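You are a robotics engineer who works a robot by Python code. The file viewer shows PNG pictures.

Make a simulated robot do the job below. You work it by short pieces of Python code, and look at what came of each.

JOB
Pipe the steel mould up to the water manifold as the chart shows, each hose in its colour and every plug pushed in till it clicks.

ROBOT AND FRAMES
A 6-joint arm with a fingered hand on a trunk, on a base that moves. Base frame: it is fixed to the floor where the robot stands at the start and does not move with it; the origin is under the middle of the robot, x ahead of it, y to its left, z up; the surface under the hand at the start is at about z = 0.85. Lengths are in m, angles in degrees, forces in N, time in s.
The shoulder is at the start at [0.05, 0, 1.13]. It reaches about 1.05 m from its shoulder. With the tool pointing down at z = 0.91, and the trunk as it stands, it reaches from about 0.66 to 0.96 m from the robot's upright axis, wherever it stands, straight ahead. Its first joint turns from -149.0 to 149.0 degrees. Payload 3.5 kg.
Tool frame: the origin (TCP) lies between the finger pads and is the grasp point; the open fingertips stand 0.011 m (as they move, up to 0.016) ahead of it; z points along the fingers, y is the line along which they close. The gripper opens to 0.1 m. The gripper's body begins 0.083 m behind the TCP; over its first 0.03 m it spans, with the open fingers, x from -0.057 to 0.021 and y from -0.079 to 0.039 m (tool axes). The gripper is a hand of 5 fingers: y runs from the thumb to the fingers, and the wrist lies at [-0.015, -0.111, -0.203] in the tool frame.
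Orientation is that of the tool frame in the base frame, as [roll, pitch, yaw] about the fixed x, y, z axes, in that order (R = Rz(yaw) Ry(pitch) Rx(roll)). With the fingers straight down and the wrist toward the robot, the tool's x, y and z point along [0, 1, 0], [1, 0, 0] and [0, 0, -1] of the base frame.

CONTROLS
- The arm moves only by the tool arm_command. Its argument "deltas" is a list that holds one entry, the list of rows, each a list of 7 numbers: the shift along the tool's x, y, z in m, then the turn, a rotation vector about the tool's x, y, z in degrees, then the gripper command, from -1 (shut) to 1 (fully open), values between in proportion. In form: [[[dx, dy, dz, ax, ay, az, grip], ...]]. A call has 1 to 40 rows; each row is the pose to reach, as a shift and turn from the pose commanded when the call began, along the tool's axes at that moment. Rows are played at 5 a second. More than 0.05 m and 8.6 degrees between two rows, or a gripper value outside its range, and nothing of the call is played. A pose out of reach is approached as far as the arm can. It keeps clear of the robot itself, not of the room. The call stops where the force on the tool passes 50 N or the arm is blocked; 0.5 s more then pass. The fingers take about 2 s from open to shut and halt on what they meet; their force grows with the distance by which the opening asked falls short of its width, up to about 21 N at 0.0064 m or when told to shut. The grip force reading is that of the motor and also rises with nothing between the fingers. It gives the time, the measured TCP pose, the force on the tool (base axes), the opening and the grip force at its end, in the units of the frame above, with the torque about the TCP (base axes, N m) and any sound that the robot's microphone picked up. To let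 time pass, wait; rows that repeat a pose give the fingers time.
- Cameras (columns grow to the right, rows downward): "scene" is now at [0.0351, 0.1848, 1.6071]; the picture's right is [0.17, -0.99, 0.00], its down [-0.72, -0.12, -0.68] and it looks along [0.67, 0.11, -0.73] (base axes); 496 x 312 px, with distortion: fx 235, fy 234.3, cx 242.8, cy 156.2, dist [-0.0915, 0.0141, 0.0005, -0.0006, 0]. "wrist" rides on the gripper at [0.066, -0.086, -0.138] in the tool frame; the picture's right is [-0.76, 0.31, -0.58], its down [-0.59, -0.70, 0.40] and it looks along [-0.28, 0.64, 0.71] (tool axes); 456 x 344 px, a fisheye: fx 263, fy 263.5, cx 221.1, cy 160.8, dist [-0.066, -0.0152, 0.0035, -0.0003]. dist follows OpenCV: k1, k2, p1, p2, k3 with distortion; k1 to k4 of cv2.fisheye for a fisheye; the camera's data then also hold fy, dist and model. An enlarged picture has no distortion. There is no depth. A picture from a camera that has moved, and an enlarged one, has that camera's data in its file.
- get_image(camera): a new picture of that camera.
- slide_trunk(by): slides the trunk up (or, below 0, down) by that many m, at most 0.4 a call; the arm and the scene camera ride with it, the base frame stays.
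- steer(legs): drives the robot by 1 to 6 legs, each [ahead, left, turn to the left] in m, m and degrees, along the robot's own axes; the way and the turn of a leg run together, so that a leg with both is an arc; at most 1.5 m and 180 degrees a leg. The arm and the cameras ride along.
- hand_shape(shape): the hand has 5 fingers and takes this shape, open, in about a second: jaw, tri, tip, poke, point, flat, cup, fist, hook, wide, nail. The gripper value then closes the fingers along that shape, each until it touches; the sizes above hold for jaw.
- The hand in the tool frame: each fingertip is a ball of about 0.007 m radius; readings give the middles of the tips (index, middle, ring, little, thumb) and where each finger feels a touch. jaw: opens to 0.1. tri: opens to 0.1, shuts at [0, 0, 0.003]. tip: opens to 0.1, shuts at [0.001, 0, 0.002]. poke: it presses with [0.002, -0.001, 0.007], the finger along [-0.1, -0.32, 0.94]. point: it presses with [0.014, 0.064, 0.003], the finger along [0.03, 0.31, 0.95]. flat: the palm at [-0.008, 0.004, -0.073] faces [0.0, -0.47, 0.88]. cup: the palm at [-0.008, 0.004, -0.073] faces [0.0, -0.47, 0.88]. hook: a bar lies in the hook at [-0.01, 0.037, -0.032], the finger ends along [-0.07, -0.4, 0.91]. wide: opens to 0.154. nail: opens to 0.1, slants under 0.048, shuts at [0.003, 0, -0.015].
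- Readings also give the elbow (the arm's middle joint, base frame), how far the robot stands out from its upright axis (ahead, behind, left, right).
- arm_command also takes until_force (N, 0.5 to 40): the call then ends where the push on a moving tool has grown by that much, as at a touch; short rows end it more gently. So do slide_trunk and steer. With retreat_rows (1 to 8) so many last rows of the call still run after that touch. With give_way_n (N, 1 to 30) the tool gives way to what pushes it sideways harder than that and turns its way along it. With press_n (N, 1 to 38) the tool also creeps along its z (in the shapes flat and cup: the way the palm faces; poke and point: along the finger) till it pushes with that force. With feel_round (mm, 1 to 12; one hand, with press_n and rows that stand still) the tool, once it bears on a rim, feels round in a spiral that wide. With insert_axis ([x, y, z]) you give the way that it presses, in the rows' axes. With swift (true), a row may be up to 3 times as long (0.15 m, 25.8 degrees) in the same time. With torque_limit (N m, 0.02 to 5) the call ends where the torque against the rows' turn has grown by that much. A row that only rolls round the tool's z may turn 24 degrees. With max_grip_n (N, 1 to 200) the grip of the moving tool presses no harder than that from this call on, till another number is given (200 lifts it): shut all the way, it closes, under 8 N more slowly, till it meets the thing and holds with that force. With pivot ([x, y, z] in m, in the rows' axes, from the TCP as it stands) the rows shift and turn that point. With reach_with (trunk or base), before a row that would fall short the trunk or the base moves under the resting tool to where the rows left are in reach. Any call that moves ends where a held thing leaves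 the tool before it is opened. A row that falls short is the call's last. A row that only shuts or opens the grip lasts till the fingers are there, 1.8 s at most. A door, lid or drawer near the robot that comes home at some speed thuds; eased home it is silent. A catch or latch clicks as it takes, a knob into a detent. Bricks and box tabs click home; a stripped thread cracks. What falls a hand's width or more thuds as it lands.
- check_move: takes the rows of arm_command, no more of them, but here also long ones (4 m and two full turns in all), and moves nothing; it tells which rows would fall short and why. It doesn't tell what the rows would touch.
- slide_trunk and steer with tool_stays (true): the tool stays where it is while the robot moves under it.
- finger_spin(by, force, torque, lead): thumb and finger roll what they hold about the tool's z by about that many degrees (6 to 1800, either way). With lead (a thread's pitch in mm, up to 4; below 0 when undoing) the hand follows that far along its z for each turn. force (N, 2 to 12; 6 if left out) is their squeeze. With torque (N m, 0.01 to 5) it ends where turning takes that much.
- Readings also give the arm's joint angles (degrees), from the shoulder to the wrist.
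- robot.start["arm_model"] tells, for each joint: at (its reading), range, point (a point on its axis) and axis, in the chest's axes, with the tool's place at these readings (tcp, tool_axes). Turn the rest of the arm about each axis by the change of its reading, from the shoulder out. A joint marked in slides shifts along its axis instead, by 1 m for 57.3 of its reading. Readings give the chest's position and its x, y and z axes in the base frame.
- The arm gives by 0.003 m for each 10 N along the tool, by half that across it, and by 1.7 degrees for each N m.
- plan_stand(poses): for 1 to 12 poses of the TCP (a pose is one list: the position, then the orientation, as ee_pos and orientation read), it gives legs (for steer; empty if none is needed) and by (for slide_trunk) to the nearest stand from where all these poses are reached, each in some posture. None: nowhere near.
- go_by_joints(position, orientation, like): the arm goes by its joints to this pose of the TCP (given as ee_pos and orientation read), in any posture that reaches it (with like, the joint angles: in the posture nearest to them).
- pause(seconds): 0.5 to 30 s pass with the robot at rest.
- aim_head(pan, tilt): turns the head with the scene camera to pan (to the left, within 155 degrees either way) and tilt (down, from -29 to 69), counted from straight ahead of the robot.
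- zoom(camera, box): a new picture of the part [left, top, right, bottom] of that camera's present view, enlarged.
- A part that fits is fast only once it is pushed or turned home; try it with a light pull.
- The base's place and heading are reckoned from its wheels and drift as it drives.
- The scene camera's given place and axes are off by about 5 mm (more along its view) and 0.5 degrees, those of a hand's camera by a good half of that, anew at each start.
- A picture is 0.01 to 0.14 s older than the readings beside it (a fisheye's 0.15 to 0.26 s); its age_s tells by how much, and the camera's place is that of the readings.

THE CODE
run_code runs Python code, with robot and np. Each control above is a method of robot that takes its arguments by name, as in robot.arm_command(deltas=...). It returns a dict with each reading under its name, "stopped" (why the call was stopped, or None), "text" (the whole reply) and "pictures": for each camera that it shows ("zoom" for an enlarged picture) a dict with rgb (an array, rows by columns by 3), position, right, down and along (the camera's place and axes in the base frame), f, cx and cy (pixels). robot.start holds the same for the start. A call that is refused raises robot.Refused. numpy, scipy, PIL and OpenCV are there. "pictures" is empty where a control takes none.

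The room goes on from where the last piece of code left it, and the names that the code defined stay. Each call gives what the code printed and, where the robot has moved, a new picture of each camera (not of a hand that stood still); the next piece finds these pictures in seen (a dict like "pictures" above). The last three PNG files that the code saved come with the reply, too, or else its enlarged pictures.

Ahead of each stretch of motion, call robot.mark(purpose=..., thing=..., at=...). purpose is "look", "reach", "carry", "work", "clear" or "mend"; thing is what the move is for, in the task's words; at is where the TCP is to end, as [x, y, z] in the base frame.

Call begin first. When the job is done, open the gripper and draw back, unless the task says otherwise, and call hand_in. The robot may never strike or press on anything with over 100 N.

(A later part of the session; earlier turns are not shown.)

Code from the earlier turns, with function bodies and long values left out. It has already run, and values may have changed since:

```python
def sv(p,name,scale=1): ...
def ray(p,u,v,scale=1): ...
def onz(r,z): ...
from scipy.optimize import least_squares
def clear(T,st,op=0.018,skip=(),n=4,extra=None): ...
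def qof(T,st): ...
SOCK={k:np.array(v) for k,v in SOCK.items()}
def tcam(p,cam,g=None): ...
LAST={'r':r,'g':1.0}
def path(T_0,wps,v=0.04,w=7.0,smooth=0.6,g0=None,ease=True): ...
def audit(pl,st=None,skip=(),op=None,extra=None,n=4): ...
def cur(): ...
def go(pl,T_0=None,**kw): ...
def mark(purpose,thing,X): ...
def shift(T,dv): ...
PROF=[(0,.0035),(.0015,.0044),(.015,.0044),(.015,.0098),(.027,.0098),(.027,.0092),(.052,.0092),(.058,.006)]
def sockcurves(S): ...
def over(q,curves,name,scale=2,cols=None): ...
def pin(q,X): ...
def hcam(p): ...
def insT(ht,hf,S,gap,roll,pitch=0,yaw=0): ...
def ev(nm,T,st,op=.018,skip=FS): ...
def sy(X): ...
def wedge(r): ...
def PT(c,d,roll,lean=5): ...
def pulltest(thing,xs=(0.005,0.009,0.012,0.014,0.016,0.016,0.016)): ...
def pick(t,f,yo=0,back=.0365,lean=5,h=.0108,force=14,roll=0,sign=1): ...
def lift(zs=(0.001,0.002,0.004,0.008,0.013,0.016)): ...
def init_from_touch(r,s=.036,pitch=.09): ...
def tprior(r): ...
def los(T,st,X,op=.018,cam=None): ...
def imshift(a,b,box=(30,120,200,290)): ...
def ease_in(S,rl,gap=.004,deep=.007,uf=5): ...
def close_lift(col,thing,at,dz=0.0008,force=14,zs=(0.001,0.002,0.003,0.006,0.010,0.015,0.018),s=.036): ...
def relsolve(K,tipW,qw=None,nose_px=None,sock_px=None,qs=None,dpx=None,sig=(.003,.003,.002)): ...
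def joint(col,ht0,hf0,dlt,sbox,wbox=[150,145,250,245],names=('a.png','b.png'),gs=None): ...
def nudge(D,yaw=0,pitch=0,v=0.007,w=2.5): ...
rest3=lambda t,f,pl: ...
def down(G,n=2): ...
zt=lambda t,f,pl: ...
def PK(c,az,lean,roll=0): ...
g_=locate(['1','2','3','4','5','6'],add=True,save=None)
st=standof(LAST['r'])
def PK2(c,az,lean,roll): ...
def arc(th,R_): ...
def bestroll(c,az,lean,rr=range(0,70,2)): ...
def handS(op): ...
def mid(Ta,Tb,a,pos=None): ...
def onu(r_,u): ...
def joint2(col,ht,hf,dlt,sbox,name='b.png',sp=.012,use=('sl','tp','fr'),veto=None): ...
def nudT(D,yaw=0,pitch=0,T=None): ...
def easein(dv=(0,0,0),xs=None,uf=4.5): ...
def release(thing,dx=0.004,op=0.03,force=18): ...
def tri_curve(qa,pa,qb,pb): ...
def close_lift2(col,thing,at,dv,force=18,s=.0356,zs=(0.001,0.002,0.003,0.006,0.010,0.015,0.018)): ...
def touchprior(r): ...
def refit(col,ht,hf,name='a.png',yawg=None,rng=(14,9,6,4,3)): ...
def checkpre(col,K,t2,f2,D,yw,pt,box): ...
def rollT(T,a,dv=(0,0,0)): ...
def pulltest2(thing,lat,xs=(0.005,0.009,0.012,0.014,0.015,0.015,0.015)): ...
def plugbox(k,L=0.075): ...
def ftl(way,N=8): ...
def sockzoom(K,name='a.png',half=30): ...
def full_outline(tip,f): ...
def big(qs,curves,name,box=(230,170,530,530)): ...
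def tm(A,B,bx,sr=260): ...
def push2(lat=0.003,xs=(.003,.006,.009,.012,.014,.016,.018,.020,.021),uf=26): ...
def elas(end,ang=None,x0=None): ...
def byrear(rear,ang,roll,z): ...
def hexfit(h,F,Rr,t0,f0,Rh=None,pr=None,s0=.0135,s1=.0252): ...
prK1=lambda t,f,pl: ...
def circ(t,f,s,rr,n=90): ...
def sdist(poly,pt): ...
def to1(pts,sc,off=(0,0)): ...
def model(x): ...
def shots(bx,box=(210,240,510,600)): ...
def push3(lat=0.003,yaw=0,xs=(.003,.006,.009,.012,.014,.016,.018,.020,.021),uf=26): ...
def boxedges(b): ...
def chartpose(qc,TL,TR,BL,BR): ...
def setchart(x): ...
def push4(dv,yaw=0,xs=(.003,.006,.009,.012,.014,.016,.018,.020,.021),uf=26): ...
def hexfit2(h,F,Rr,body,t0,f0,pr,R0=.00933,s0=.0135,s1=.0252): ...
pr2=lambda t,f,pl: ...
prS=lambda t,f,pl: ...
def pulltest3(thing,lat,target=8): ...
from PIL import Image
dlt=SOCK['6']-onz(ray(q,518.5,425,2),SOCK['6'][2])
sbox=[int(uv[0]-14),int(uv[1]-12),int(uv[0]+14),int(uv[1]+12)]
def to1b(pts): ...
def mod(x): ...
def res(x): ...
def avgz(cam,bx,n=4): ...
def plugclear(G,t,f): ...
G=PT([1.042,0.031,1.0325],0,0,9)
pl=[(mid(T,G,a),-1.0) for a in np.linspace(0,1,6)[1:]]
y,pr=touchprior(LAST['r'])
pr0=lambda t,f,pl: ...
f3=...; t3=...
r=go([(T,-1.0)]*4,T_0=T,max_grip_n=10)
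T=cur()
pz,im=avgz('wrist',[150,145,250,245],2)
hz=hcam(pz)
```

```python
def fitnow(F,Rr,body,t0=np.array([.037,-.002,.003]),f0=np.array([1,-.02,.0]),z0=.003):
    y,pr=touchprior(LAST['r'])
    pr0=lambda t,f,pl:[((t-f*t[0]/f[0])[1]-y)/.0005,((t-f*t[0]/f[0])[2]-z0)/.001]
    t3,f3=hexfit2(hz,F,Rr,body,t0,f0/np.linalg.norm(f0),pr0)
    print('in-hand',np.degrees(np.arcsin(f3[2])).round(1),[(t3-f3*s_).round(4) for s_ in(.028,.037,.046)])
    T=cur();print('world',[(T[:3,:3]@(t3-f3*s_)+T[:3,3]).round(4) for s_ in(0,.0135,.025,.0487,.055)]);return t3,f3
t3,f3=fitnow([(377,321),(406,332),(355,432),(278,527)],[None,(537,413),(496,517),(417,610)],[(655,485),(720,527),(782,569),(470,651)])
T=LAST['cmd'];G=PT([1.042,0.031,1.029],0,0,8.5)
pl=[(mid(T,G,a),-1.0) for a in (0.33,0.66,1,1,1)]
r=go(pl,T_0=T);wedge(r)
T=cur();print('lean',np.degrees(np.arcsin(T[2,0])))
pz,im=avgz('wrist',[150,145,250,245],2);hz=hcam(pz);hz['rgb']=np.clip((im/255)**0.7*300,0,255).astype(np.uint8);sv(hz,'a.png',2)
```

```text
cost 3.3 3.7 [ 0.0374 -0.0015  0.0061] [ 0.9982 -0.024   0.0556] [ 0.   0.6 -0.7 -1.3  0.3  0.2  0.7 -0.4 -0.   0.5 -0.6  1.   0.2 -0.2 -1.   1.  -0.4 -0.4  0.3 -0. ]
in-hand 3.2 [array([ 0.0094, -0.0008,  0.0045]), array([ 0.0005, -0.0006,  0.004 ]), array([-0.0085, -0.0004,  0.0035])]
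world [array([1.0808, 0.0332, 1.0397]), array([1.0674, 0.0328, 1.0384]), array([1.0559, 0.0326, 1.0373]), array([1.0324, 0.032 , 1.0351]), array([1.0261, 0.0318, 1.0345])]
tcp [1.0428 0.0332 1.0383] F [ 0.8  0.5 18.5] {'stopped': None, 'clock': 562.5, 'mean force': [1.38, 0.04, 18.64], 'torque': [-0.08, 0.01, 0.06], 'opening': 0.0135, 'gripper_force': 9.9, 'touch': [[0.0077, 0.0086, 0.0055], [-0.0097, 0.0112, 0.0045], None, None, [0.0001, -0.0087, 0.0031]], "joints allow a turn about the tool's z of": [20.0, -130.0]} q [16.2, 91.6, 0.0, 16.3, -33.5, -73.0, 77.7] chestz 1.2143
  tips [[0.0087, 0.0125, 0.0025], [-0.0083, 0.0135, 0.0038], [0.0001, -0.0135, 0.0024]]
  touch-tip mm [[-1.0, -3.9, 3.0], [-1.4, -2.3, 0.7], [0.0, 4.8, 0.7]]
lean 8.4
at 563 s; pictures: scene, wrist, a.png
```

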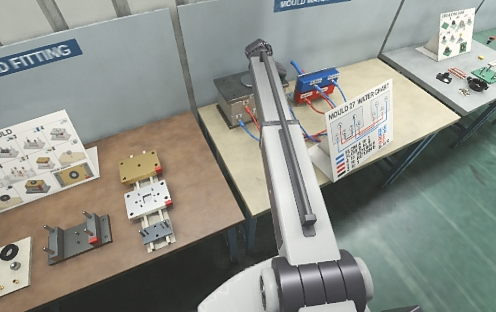

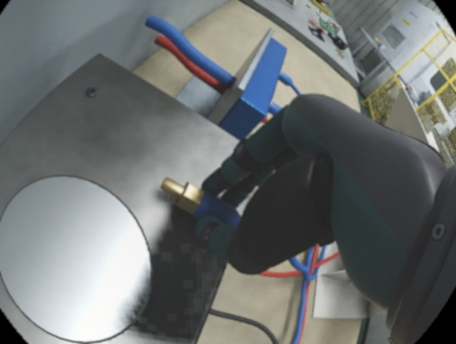

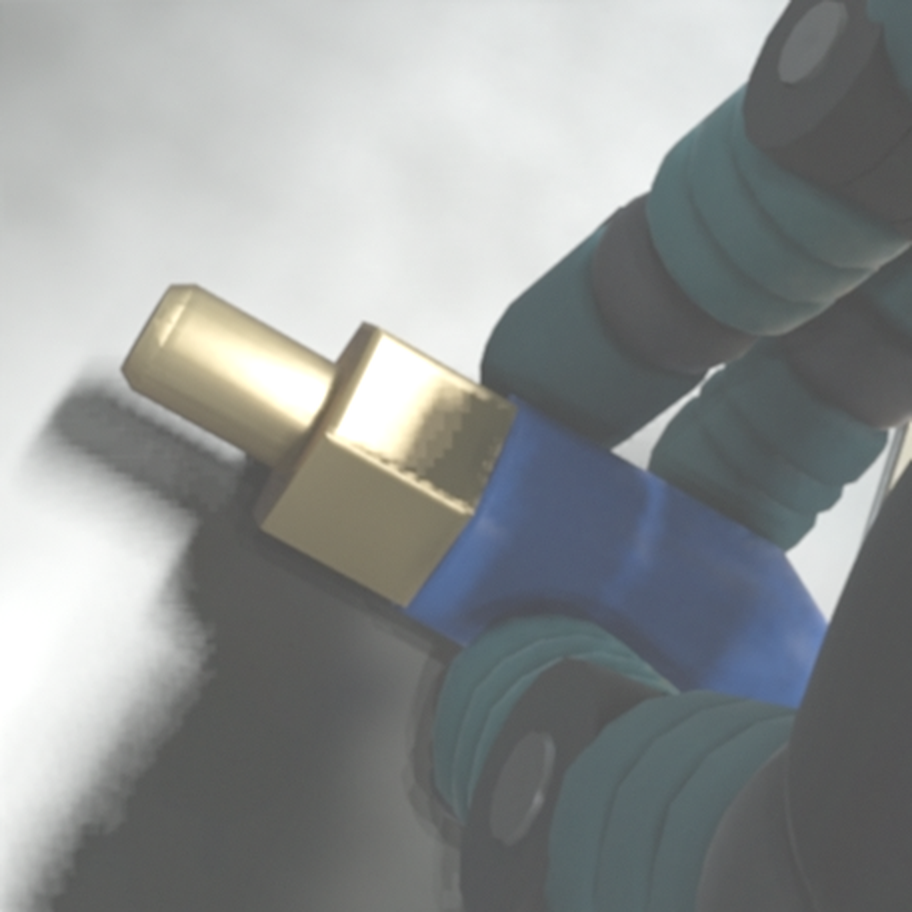

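```python
t3,f3=fitnow([(365,322),(381,330),(329,434),(262,527)],[None,(517,403),(476,511),(406,607)],[(652,474),(720,512),(785,551),(463,645)],np.array([.038,-.001,.008]),np.array([1,-.01,.15]),.0025)
over(hz,full_outline(t3,f3),'a.png')
ht,hf=t3,f3
for roll in (32,38,42,46,50):
    for gap,pit in ((0.007,8),(-0.0135,0),(-0.0235,0)):
        w=insT(ht,hf,SOCK['6']-dlt,gap,roll,pitch=pit);print(qof(w,st)[3].round(1),end='');ev('roll %d gap %.3f'%(roll,gap),w,st)
    w=insT(ht,hf,SOCK['6']-dlt,0.007,roll,pitch=8);print('    los sock',los(w,st,SOCK['6']),'nose',los(w,st,SOCK['6']-[.010,0,0]),'rear',los(w,st,SOCK['6']-[.057,0,0.007]), 'cam',(w[:3,:3]@[.066,-.086,-.138]+w[:3,3]).round(3))
```

```text
cost 4.6 6.5 [ 0.0377 -0.0013  0.0091] [ 0.9879 -0.0267  0.1528] [-0.4  0.5 -0.8 -1.1 -0.2 -0.7  0.8  0.5  0.7  1.4 -0.7  0.7  0.6 -0.4 -1.6  0.8 -0.5 -0.3  0.9  1.1]
in-hand 8.8 [array([ 0.01  , -0.0005,  0.0048]), array([ 0.0011, -0.0003,  0.0034]), array([-0.0078, -0.0001,  0.0021])]
world [array([1.0814, 0.0346, 1.0348]), array([1.0679, 0.0342, 1.0349]), array([1.0564, 0.0339, 1.035 ]), array([1.0327, 0.0331, 1.0351]), array([1.0264, 0.0329, 1.0352])]
14.1    roll 32 gap 0.007 [ 28.  87.  14.   3. -72.  65.] m 24.6 [(0.0289, 'index', 'mould'), (0.0374, 'middle', 'p4')]
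16.6    roll 32 gap -0.013 [ 26.  88.  17.  -2. -81.  67.] m 11.9 [(0.0097, 'index', 'mould'), (0.0169, 'thumb', 'mould')]
17.1    roll 32 gap -0.024 [ 25.  89.  17.  -2. -81.  68.] m 9.4 [(-0.0003, 'index', 'mould'), (0.0069, 'thumb', 'mould')]
    los sock [(0.014, 'thumb'), (0.032, 'index'), (0.046, 'middle')] nose [(0.007, 'thumb'), (0.025, 'index'), (0.039, 'middle')] rear [(0.009, 'thumb'), (0.01, 'middle'), (0.02, 'index')] cam [0.997 0.029 1.136]
14.8    roll 38 gap 0.007 [ 29.  87.  15.   8. -76.  62.] m 20.8 [(0.0287, 'index', 'mould'), (0.0364, 'middle', 'p4')]
17.3    roll 38 gap -0.013 [ 27.  88.  17.   4. -83.  66.] m 8.5 [(0.0097, 'index', 'mould'), (0.0169, 'thumb', 'mould')]
17.8    roll 38 gap -0.024 [ 27.  88.  18.   4. -83.  66.] m 6.0 [(-0.0003, 'index', 'mould'), (0.0069, 'thumb', 'mould')]
    los sock [(0.016, 'thumb'), (0.032, 'index'), (0.046, 'middle')] nose [(0.009, 'thumb'), (0.025, 'index'), (0.039, 'middle')] rear [(0.009, 'thumb'), (0.01, 'middle'), (0.02, 'index')] cam [0.997 0.011 1.134]
15.4    roll 42 gap 0.007 [ 30.  87.  15.  12. -78.  61.] m 18.2 [(0.0286, 'index', 'mould'), (0.0358, 'middle', 'p4')]
17.8    roll 42 gap -0.013 [ 28.  88.  18.   7. -85.  65.] m 6.1 [(0.0097, 'index', 'mould'), (0.0169, 'thumb', 'mould')]
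18.3    roll 42 gap -0.024 [ 28.  88.  18.   7. -85.  65.] m 3.6 [(-0.0003, 'index', 'mould'), (0.0069, 'thumb', 'mould')]
    los sock [(0.017, 'thumb'), (0.032, 'index'), (0.046, 'middle')] nose [(0.01, 'thumb'), (0.024, 'index'), (0.039, 'middle')] rear [(0.009, 'thumb'), (0.01, 'middle'), (0.02, 'index')] cam [ 0.997 -0.001  1.132]
15.9    roll 46 gap 0.007 [ 31.  87.  16.  15. -80.  60.] m 15.5 [(0.0284, 'index', 'mould'), (0.0353, 'middle', 'p4')]
18.3    roll 46 gap -0.013 [ 29.  88.  18.  10. -87.  64.] m 3.7 [(0.0097, 'index', 'mould'), (0.0169, 'thumb', 'mould')]
18.8    roll 46 gap -0.024 [ 29.  88.  19.  10. -87.  64.] m 1.2 [(-0.0003, 'index', 'mould'), (0.0069, 'thumb', 'mould')]
    los sock [(0.018, 'thumb'), (0.032, 'index'), (0.046, 'middle')] nose [(0.011, 'thumb'), (0.024, 'index'), (0.039, 'middle')] rear [(0.009, 'thumb'), (0.01, 'middle'), (0.02, 'index')] cam [ 0.998 -0.012  1.129]
16.5    roll 50 gap 0.007 [ 32.  86.  16.  19. -83.  59.] m 12.7 [(0.0283, 'index', 'mould'), (0.0298, 'boom', 'chart')]
18.8    roll 50 gap -0.013 [ 30.  87.  19.  14. -89.  63.] m 1.2 [(0.0097, 'index', 'mould'), (0.0169, 'thumb', 'mould')]
19.2    roll 50 gap -0.024 [ 30.  88.  19.  14. -89.  64.] m -1.2 [(-0.0003, 'index', 'mould'), (0.0069, 'thumb', 'mould')]
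    los sock [(0.019, 'thumb'), (0.032, 'index'), (0.046, 'middle')] nose [(0.012, 'thumb'), (0.024, 'index'), (0.039, 'middle')] rear [(0.01, 'middle'), (0.01, 'thumb'), (0.02, 'index')] cam [ 0.998 -0.024  1.125]
at 563 s; pictures: a.png
```

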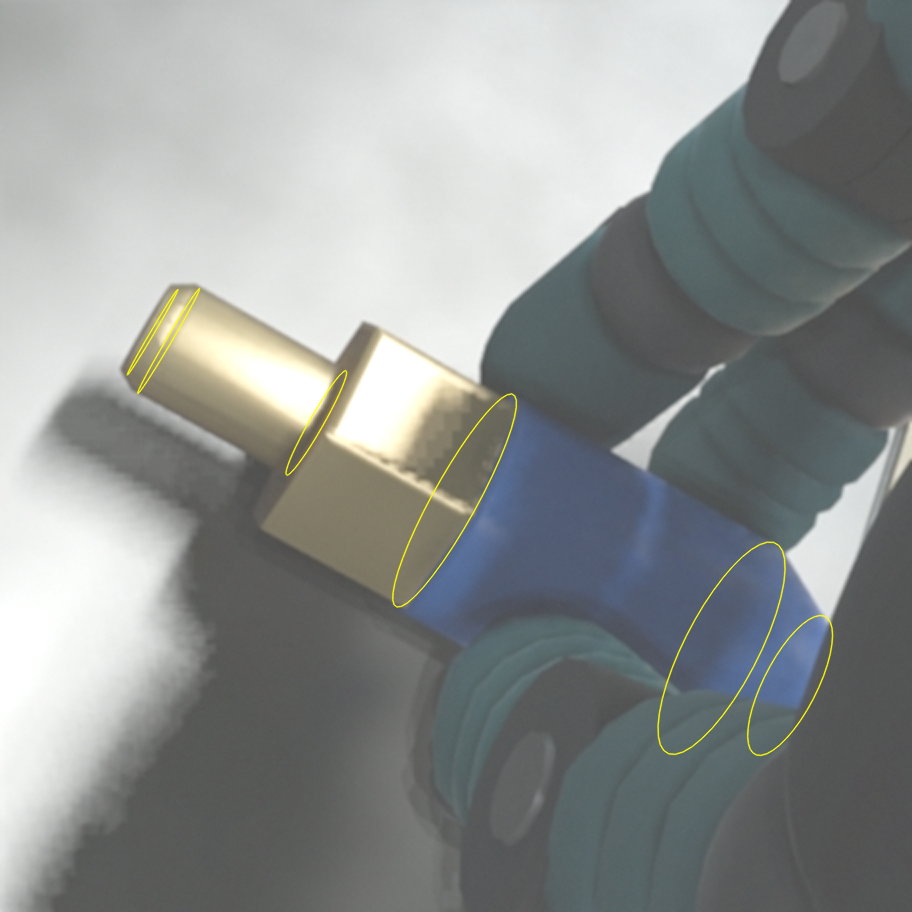

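```python
T=LAST['cmd'];G=shift(T,[0,0,0.0065])
r=go([(mid(T,G,a),-1.0) for a in (0.3,0.7,1,1)],T_0=T,max_grip_n=18);wedge(r)
def byrp(rear,pit,roll,yaw=0):
    f=np.array([np.cos(np.radians(pit)),0,np.sin(np.radians(pit))]);return insT(ht,hf,np.array(rear)+f*.055,0,roll,pitch=pit,yaw=yaw)
W=[byrp((1.025,0.033,1.038),13,0),byrp((1.005,0.034,1.04),26,3),byrp((0.967,0.035,1.021),28,14),byrp((0.955,0.036,0.985),20,28),insT(ht,hf,SOCK['6']-dlt,0.012,38,pitch=9)]
pl=path(cur(),[(w,-1.0) for w in W],v=0.011,w=4.5)
audit(pl[2:]);print([round(float(plugclear(G,ht,hf)),4) for G,_ in pl]);print([clear(G,st,n=1)[0][0] for G,_ in pl[:8]])
pz,im=avgz('wrist',[150,145,250,245],2);hz=hcam(pz);hz['rgb']=np.clip((im/255)**0.7*300,0,255).astype(np.uint8);over(hz,full_outline(t3,f3),'a.png')
```

```text
tcp [1.0445 0.0322 1.039 ] F [0.9 1.1 9. ] {'stopped': None, 'clock': 563.4, 'torque': [0.05, 0.01, 0.04], 'opening': 0.0115, 'gripper_force': 17.6, 'touch': [[0.008, 0.0078, 0.0044], [-0.0094, 0.0085, 0.0037], None, None, [0.0, -0.0092, 0.0026]], "joints allow a turn about the tool's z of": [20.0, -130.0]} q [16.2, 91.7, 0.0, 16.3, -33.3, -73.2, 77.5] chestz 1.2145
  tips [[0.0094, 0.0119, 0.0033], [-0.0091, 0.0139, 0.0039], [0.0001, -0.0135, 0.0024]]
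  touch-tip mm [[-1.4, -4.1, 1.1], [-0.3, -5.4, -0.2], [-0.1, 4.3, 0.2]]
17 rows; clear [(0.0012, 0, ('middle', 'mould')), (0.0039, 0, ('thumb', 'mould')), (0.0065, 0, ('index', 'mould')), (0.0107, 0, ('thumb', 'ring'))]
 qmin [ 17.  87.   0.   9. -32. -75.  62.] qmax [ 30.  91.   0.  15.   9. -49.  88.] maxstep [1. 0. 0. 1. 5. 4. 4.]
[-0.0006, 0.0002, 0.0015, 0.0027, 0.004, 0.0053, 0.009, 0.0128, 0.0095, 0.0143, 0.013, 0.0076, 0.0092, 0.0117, 0.0131, 0.0131, 0.013, 0.013, 0.013]
[-0.001, -0.0, 0.0012, 0.0024, 0.0035, 0.0045, 0.007, 0.0109]
at 563 s; pictures: scene, wrist, a.png
```

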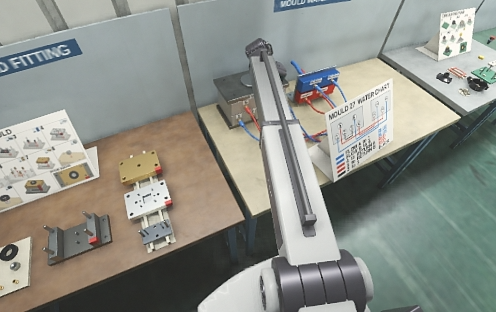

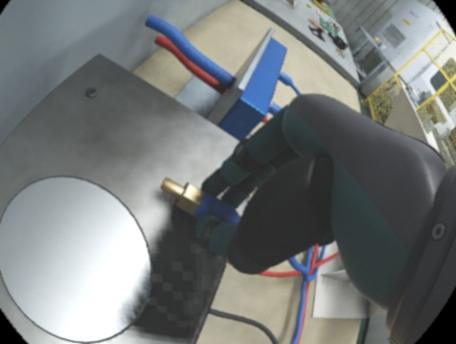

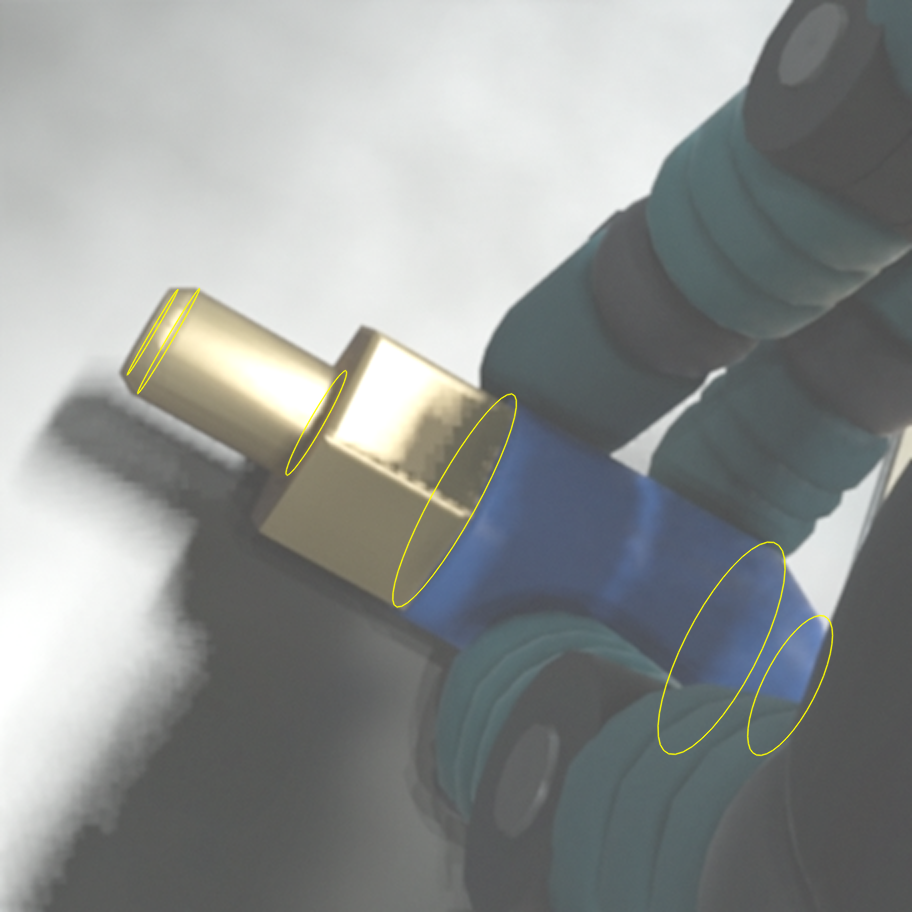

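```python
mark('carry','blue hose plug to mould port 6',W[-1][:3,3])
r=go(pl,T_0=LAST['cmd']);wedge(r)
pz,im=avgz('wrist',[150,145,250,245],2);hz=hcam(pz);hz['rgb']=np.clip((im/255)**0.7*300,0,255).astype(np.uint8);sv(hz,'a.png',2)
ps,im=avgz('scene',sbox,4);qs=tcam(ps,'s',g_);qs['rgb']=np.clip((im-20)*2.0,0,255).astype(np.uint8)
T=cur();t2e=T[:3,:3]@ht+T[:3,3]+dlt;f2e=T[:3,:3]@hf;print(t2e,f2e)
big(qs,full_outline(t2e,f2e)+sockcurves(SOCK['6']),'b.png',(330,130,660,560))
p,q=sockzoom('6','c.png')
```

```text
tcp [0.9696 0.0345 0.9598] F [ 0.1  0.2 -0.2] {'stopped': None, 'clock': 567.7, 'torque': [-0.01, 0.02, -0.05], 'opening': 0.0105, 'gripper_force': 18.0, 'touch': [[0.0092, 0.0075, 0.0046], [-0.0094, 0.0069, 0.0049], None, None, [0.0008, -0.0092, 0.0044]], "joints allow a turn about the tool's z of": [40.0, -120.0]} q [29.5, 87.1, 0.0, 14.5, 8.5, -75.1, 62.4] chestz 1.2153
  tips [[0.008, 0.0127, 0.0021], [-0.0101, 0.0112, 0.0035], [0.0005, -0.0132, 0.0019]]
  touch-tip mm [[1.2, -5.2, 2.5], [0.7, -4.3, 1.4], [0.3, 4.0, 2.5]]
[1.0079 0.039  0.9631] [ 0.9891 -0.0024  0.147 ]
model px [[494.8638 447.1572]]
at 568 s; pictures: scene, wrist, a.png, b.png, c.png
```

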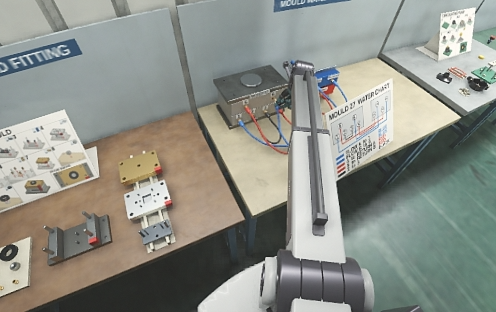

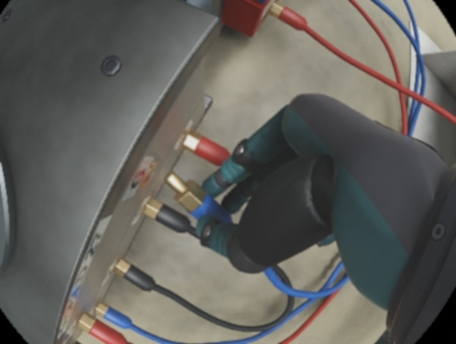

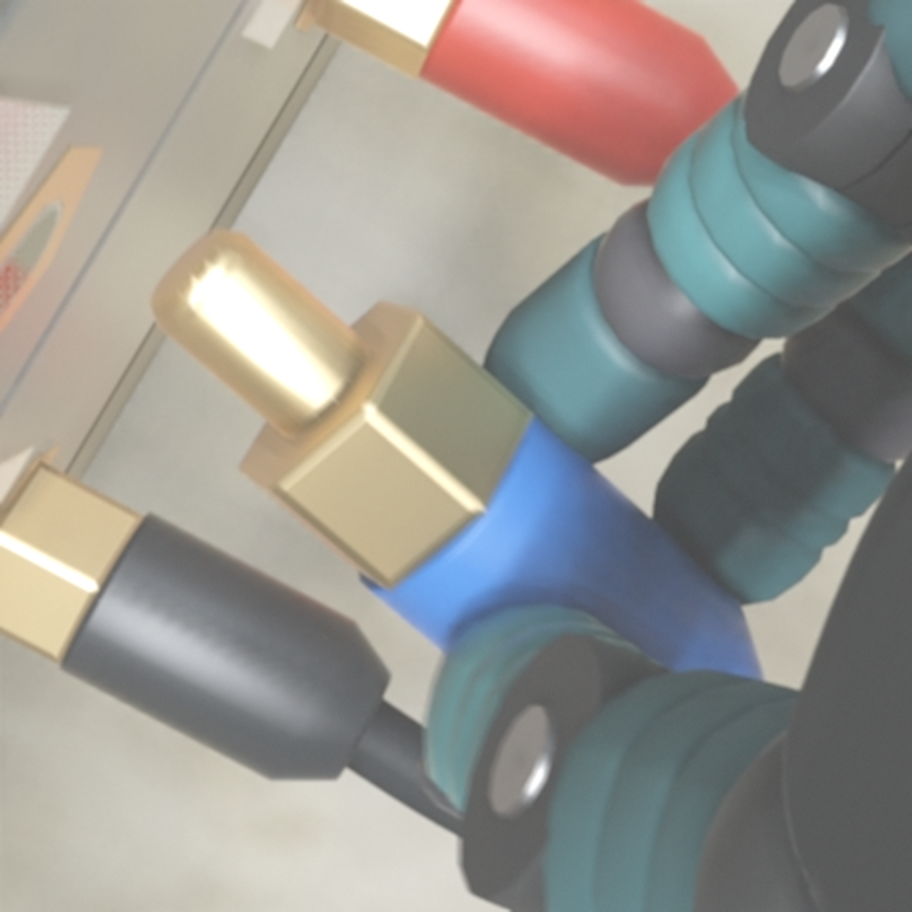

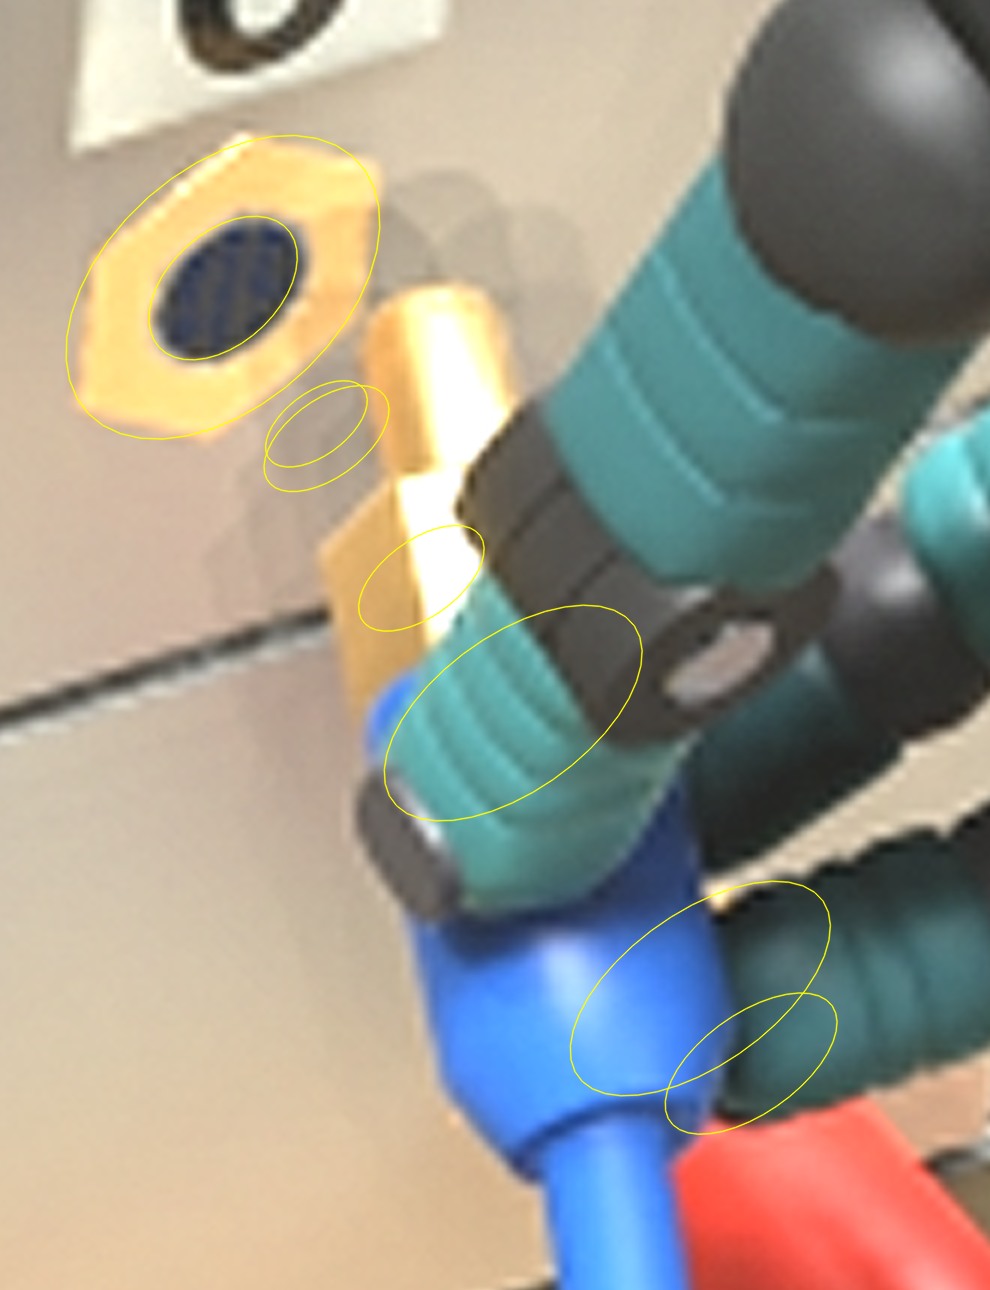

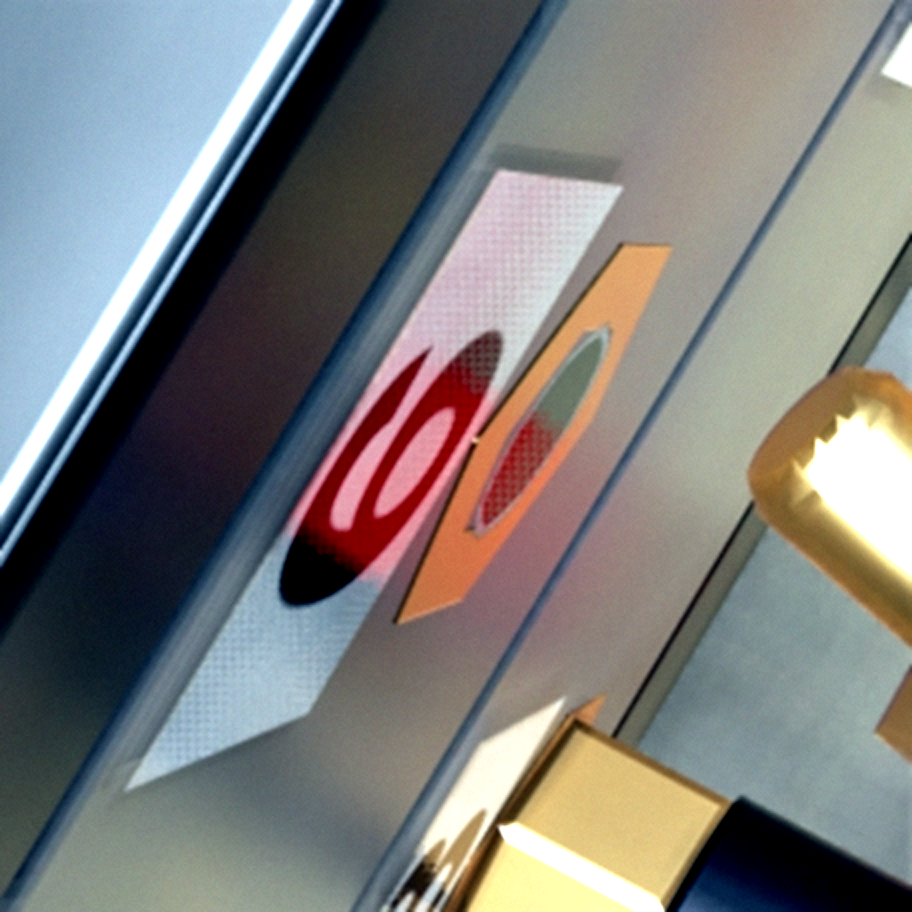

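```python
dlt_old=dlt.copy();dlt=SOCK['6']-onz(ray(q,542,432,2),SOCK['6'][2]);print('dlt',dlt)
t3,f3=fitnow([(381,302),(418,312),(366,405),(277,486)],[None,(535,416),(486,512),(386,588)],[(600,472),(660,524),(742,602),(443,651)],np.array([.038,-.002,-.002]),np.array([1,-.03,-.2]),.006)
T=cur();tw=T[:3,:3]@t3+T[:3,3]+dlt;fw=T[:3,:3]@f3;print('world',tw,fw,'pitch',np.degrees(np.arcsin(fw[2])),'yaw',np.degrees(np.arctan2(fw[1],fw[0])))
over(hz,full_outline(t3,f3),'a.png')
big(qs,full_outline(tw,fw)+sockcurves(SOCK['6']),'b.png',(330,130,660,560))
q['rgb']=p['rgb'];over(q,full_outline(tw-dlt,fw)+sockcurves(SOCK['6']-dlt),'c.png')
```

```text
dlt [0.0015 0.0017 0.    ]
cost 6.7 8.0 [0.0386 0.0014 0.0037] [ 0.9941  0.0656 -0.0862] [ 0.7 -0.2  0.9 -0.6 -0.2  0.2 -2.2  0.7 -0.3 -0.9 -0.3 -0.5  2.3  0.8 -0.3  1.  -0.3  0.6  0.5  0.3]
in-hand -4.9 [array([ 0.0107, -0.0004,  0.0061]), array([ 0.0018, -0.001 ,  0.0069]), array([-0.0072, -0.0016,  0.0076])]
world [array([1.0077, 0.031 , 0.9658]), array([0.9951, 0.034 , 0.9621]), array([0.9843, 0.0365, 0.959 ]), array([0.9621, 0.0418, 0.9525]), array([0.9562, 0.0431, 0.9508])]
world [1.0092 0.0327 0.9658] [ 0.9368 -0.2198  0.2722] pitch 15.792593830933628 yaw -13.204887552134588
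at 568 s; pictures: a.png, b.png, c.png
```

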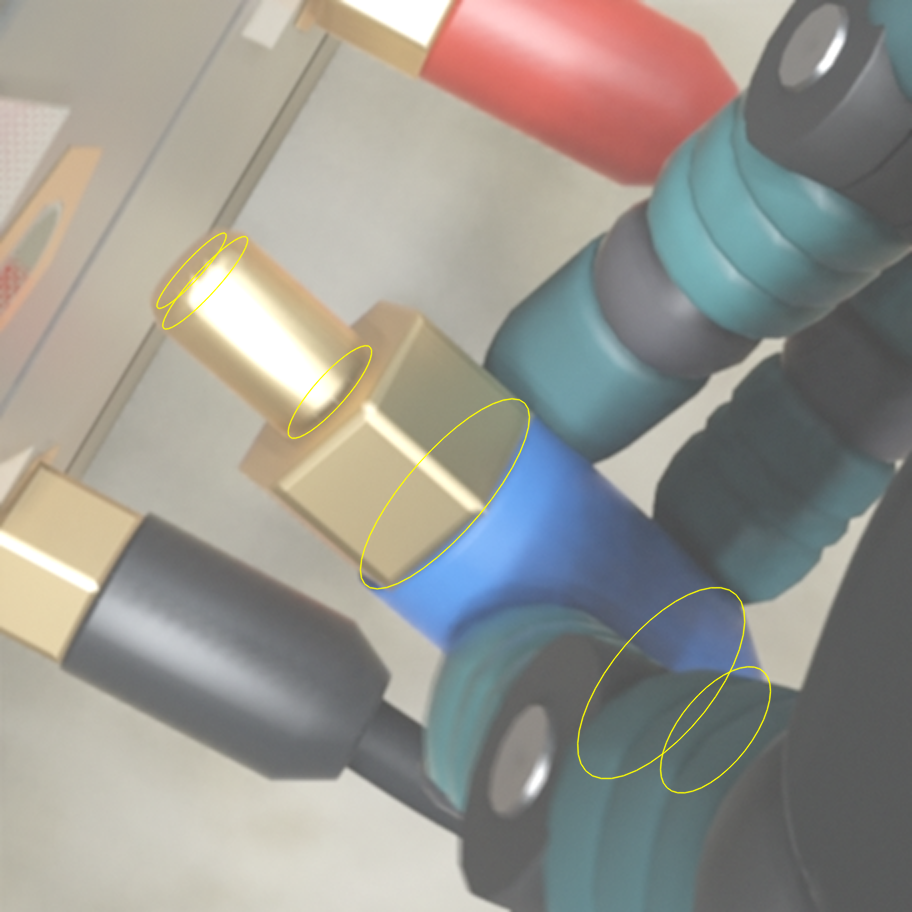

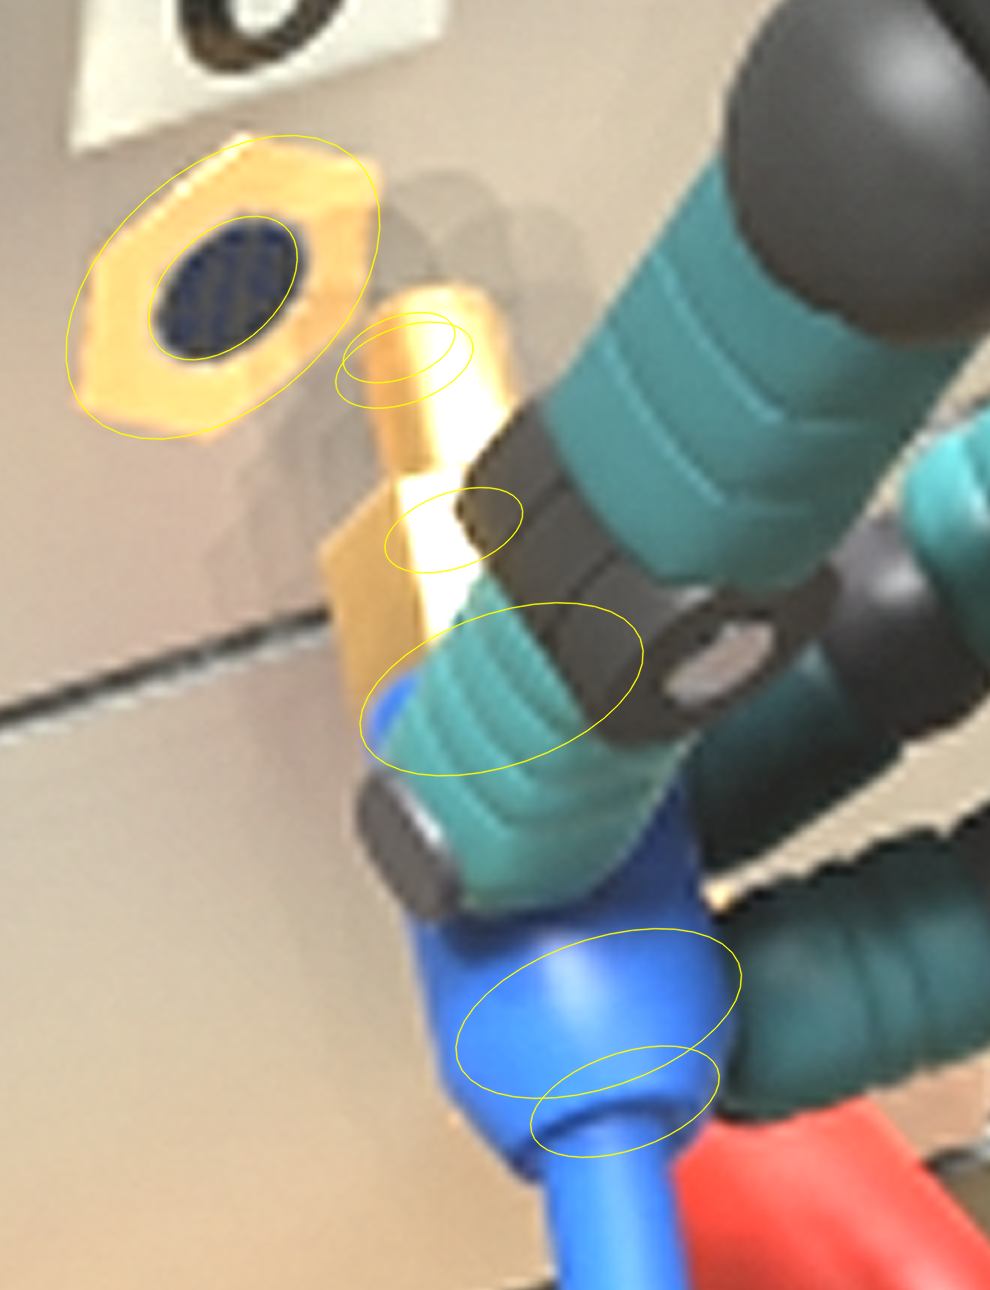

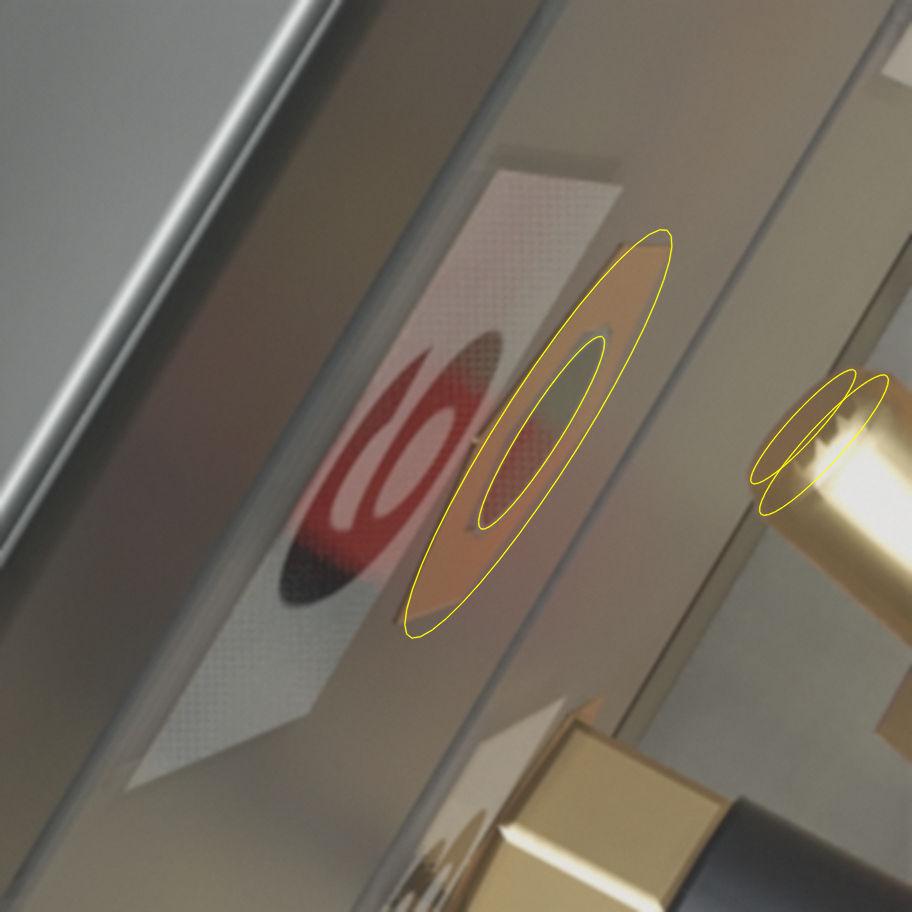

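```python
def jointman(qs,tw,fw,cw,nose,body,org,sp=.06,offs=(6,0)):
    ry=(tw-fw*.02-cw);ry/=np.linalg.norm(ry);o6=np.array(org)*3
    cv=lambda pts:[((np.array(p_)-offs+o6)+.5)/6-.5 for p_ in pts]
    N_,B_=cv(nose),cv(body);a=np.cross(ry,fw);a/=np.linalg.norm(a);fp=np.cross(a,ry)
    def mod(x):
        f=fw+ry*x[1]+a*x[3];f/=np.linalg.norm(f);L=0.02*np.linalg.norm(np.cross(fw,ry))/np.linalg.norm(np.cross(f,ry))*0+.02
        return tw-fw*.02+ry*x[0]+a*x[2]+fp*x[4]+f*L,f
    def res(x):
        t,f=mod(x);h1=pin(qs,np.vstack([circ(t,f,s,rr+.0002) for s,rr in PROF[:3]]));h2=pin(qs,np.vstack([circ(t,f,s,rr+.0002) for s,rr in PROF[3:]]))
        return np.r_[[sdist(h1,p_)/.6 for p_ in N_],[sdist(h2,p_)/.6 for p_ in B_],x[1]/sp,x[2]/.0004,x[3]/.006,x[4]/.0003]
    s=least_squares(res,[0,0,0,0,0],x_scale=[.001,.01,.001,.01,.001]);t2,f2=mod(s.x);print(s.x,s.fun.round(1))
    print('joint',t2,f2,'pitch',np.degrees(np.arcsin(f2[2])).round(1),'yaw',np.degrees(np.arctan2(f2[1],f2[0])).round(1));return t2,f2
cw=T[:3,:3]@hz['position']+T[:3,3]+dlt
t2,f2=jointman(qs,tw,fw,cw,[(362,345),(370,315),(400,293),(440,284),(478,290),(503,315),(513,390),(375,420),(383,468)],[(410,915),(428,1000),(442,1085),(480,1135),(520,1175),(688,790),(703,870),(722,960)],(330,130))
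big(qs,full_outline(t2,f2)+sockcurves(SOCK['6']),'b.png',(330,130,660,560))
ht=T[:3,:3].T@(t2-dlt-T[:3,3]);hf=T[:3,:3].T@f2;print(ht,hf,np.degrees(np.arcsin(hf[2])),[(ht-hf*s_).round(4) for s_ in(.029,.038,.047)])
over(hz,full_outline(ht,hf),'a.png')
```

```text
[-0.0005 -0.1601  0.0002 -0.0008 -0.0001] [-1.1  0.3  0.7  0.3 -0.1  0.1 -1.7 -0.7  0.  -1.4 -1.2  0.3  1.1  0.3  0.5 -0.3 -0.6 -2.7  0.6 -0.1 -0.3]
joint [1.0081 0.0323 0.969 ] [ 0.885  -0.2271  0.4064] pitch 24.0 yaw -14.4
[ 0.0383 -0.0003  0.0007] [ 0.9785 -0.0137 -0.2056] -11.862338294489813 [array([0.0099, 0.0001, 0.0066]), array([0.0011, 0.0003, 0.0085]), array([-0.0077,  0.0004,  0.0103])]
at 568 s; pictures: b.png, a.png
```

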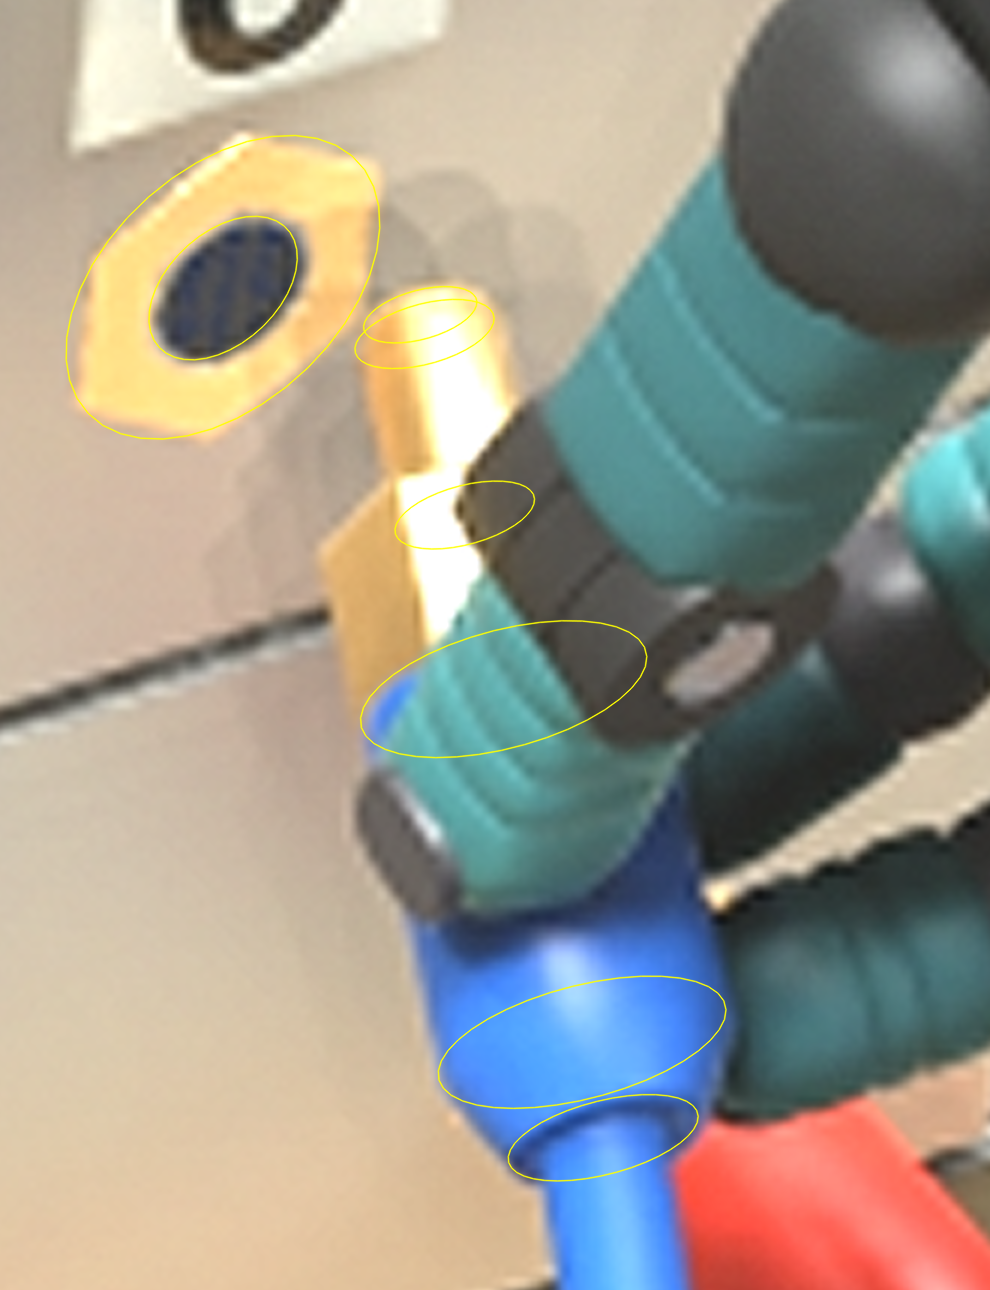

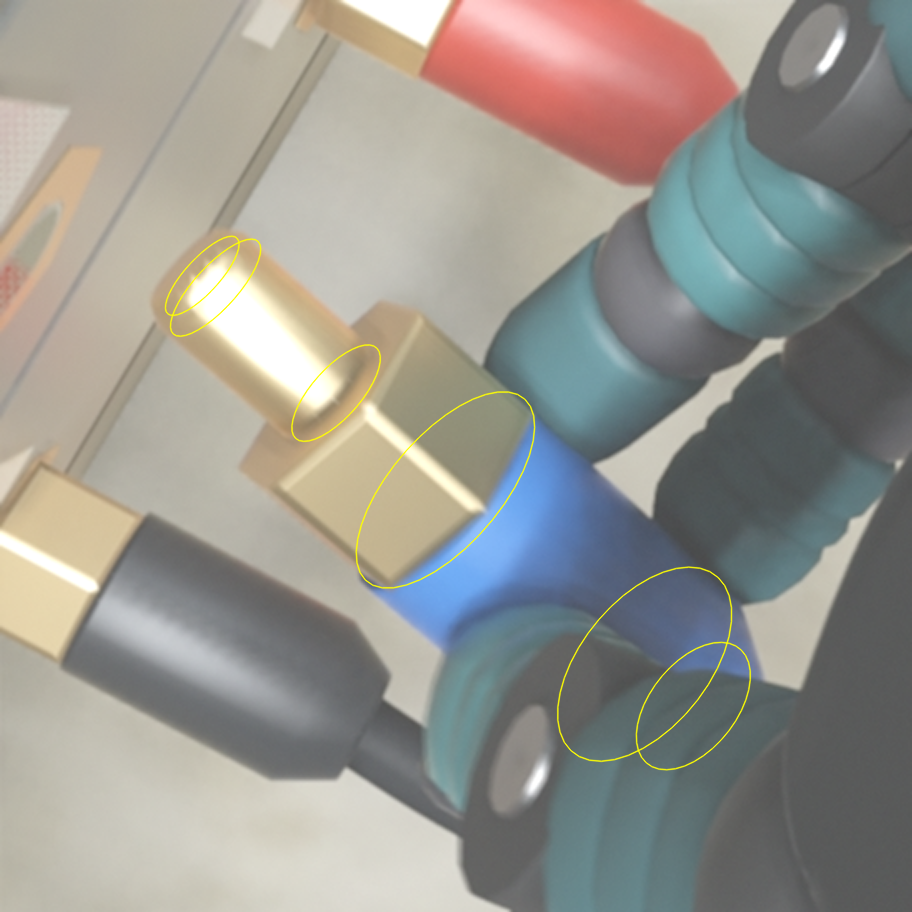

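```python
pz,im=avgz('wrist',[150,145,250,245],4);hz=hcam(pz);hz['rgb']=np.clip((im/255)**0.8*280,0,255).astype(np.uint8);over(hz,full_outline(ht,hf),'a.png')
ps,im=avgz('scene',sbox,5);qs=tcam(ps,'s',g_);qs['rgb']=np.clip((im-20)*1.7,0,255).astype(np.uint8)
big(qs,full_outline(t2,f2)+sockcurves(SOCK['6']),'b.png',(330,130,660,560))
Image.fromarray(robot.get_image(camera='wrist')['pictures']['wrist']['rgb']).resize((912,688),Image.LANCZOS).save('c.png')
```

```text
at 568 s; pictures: a.png, b.png, c.png
```

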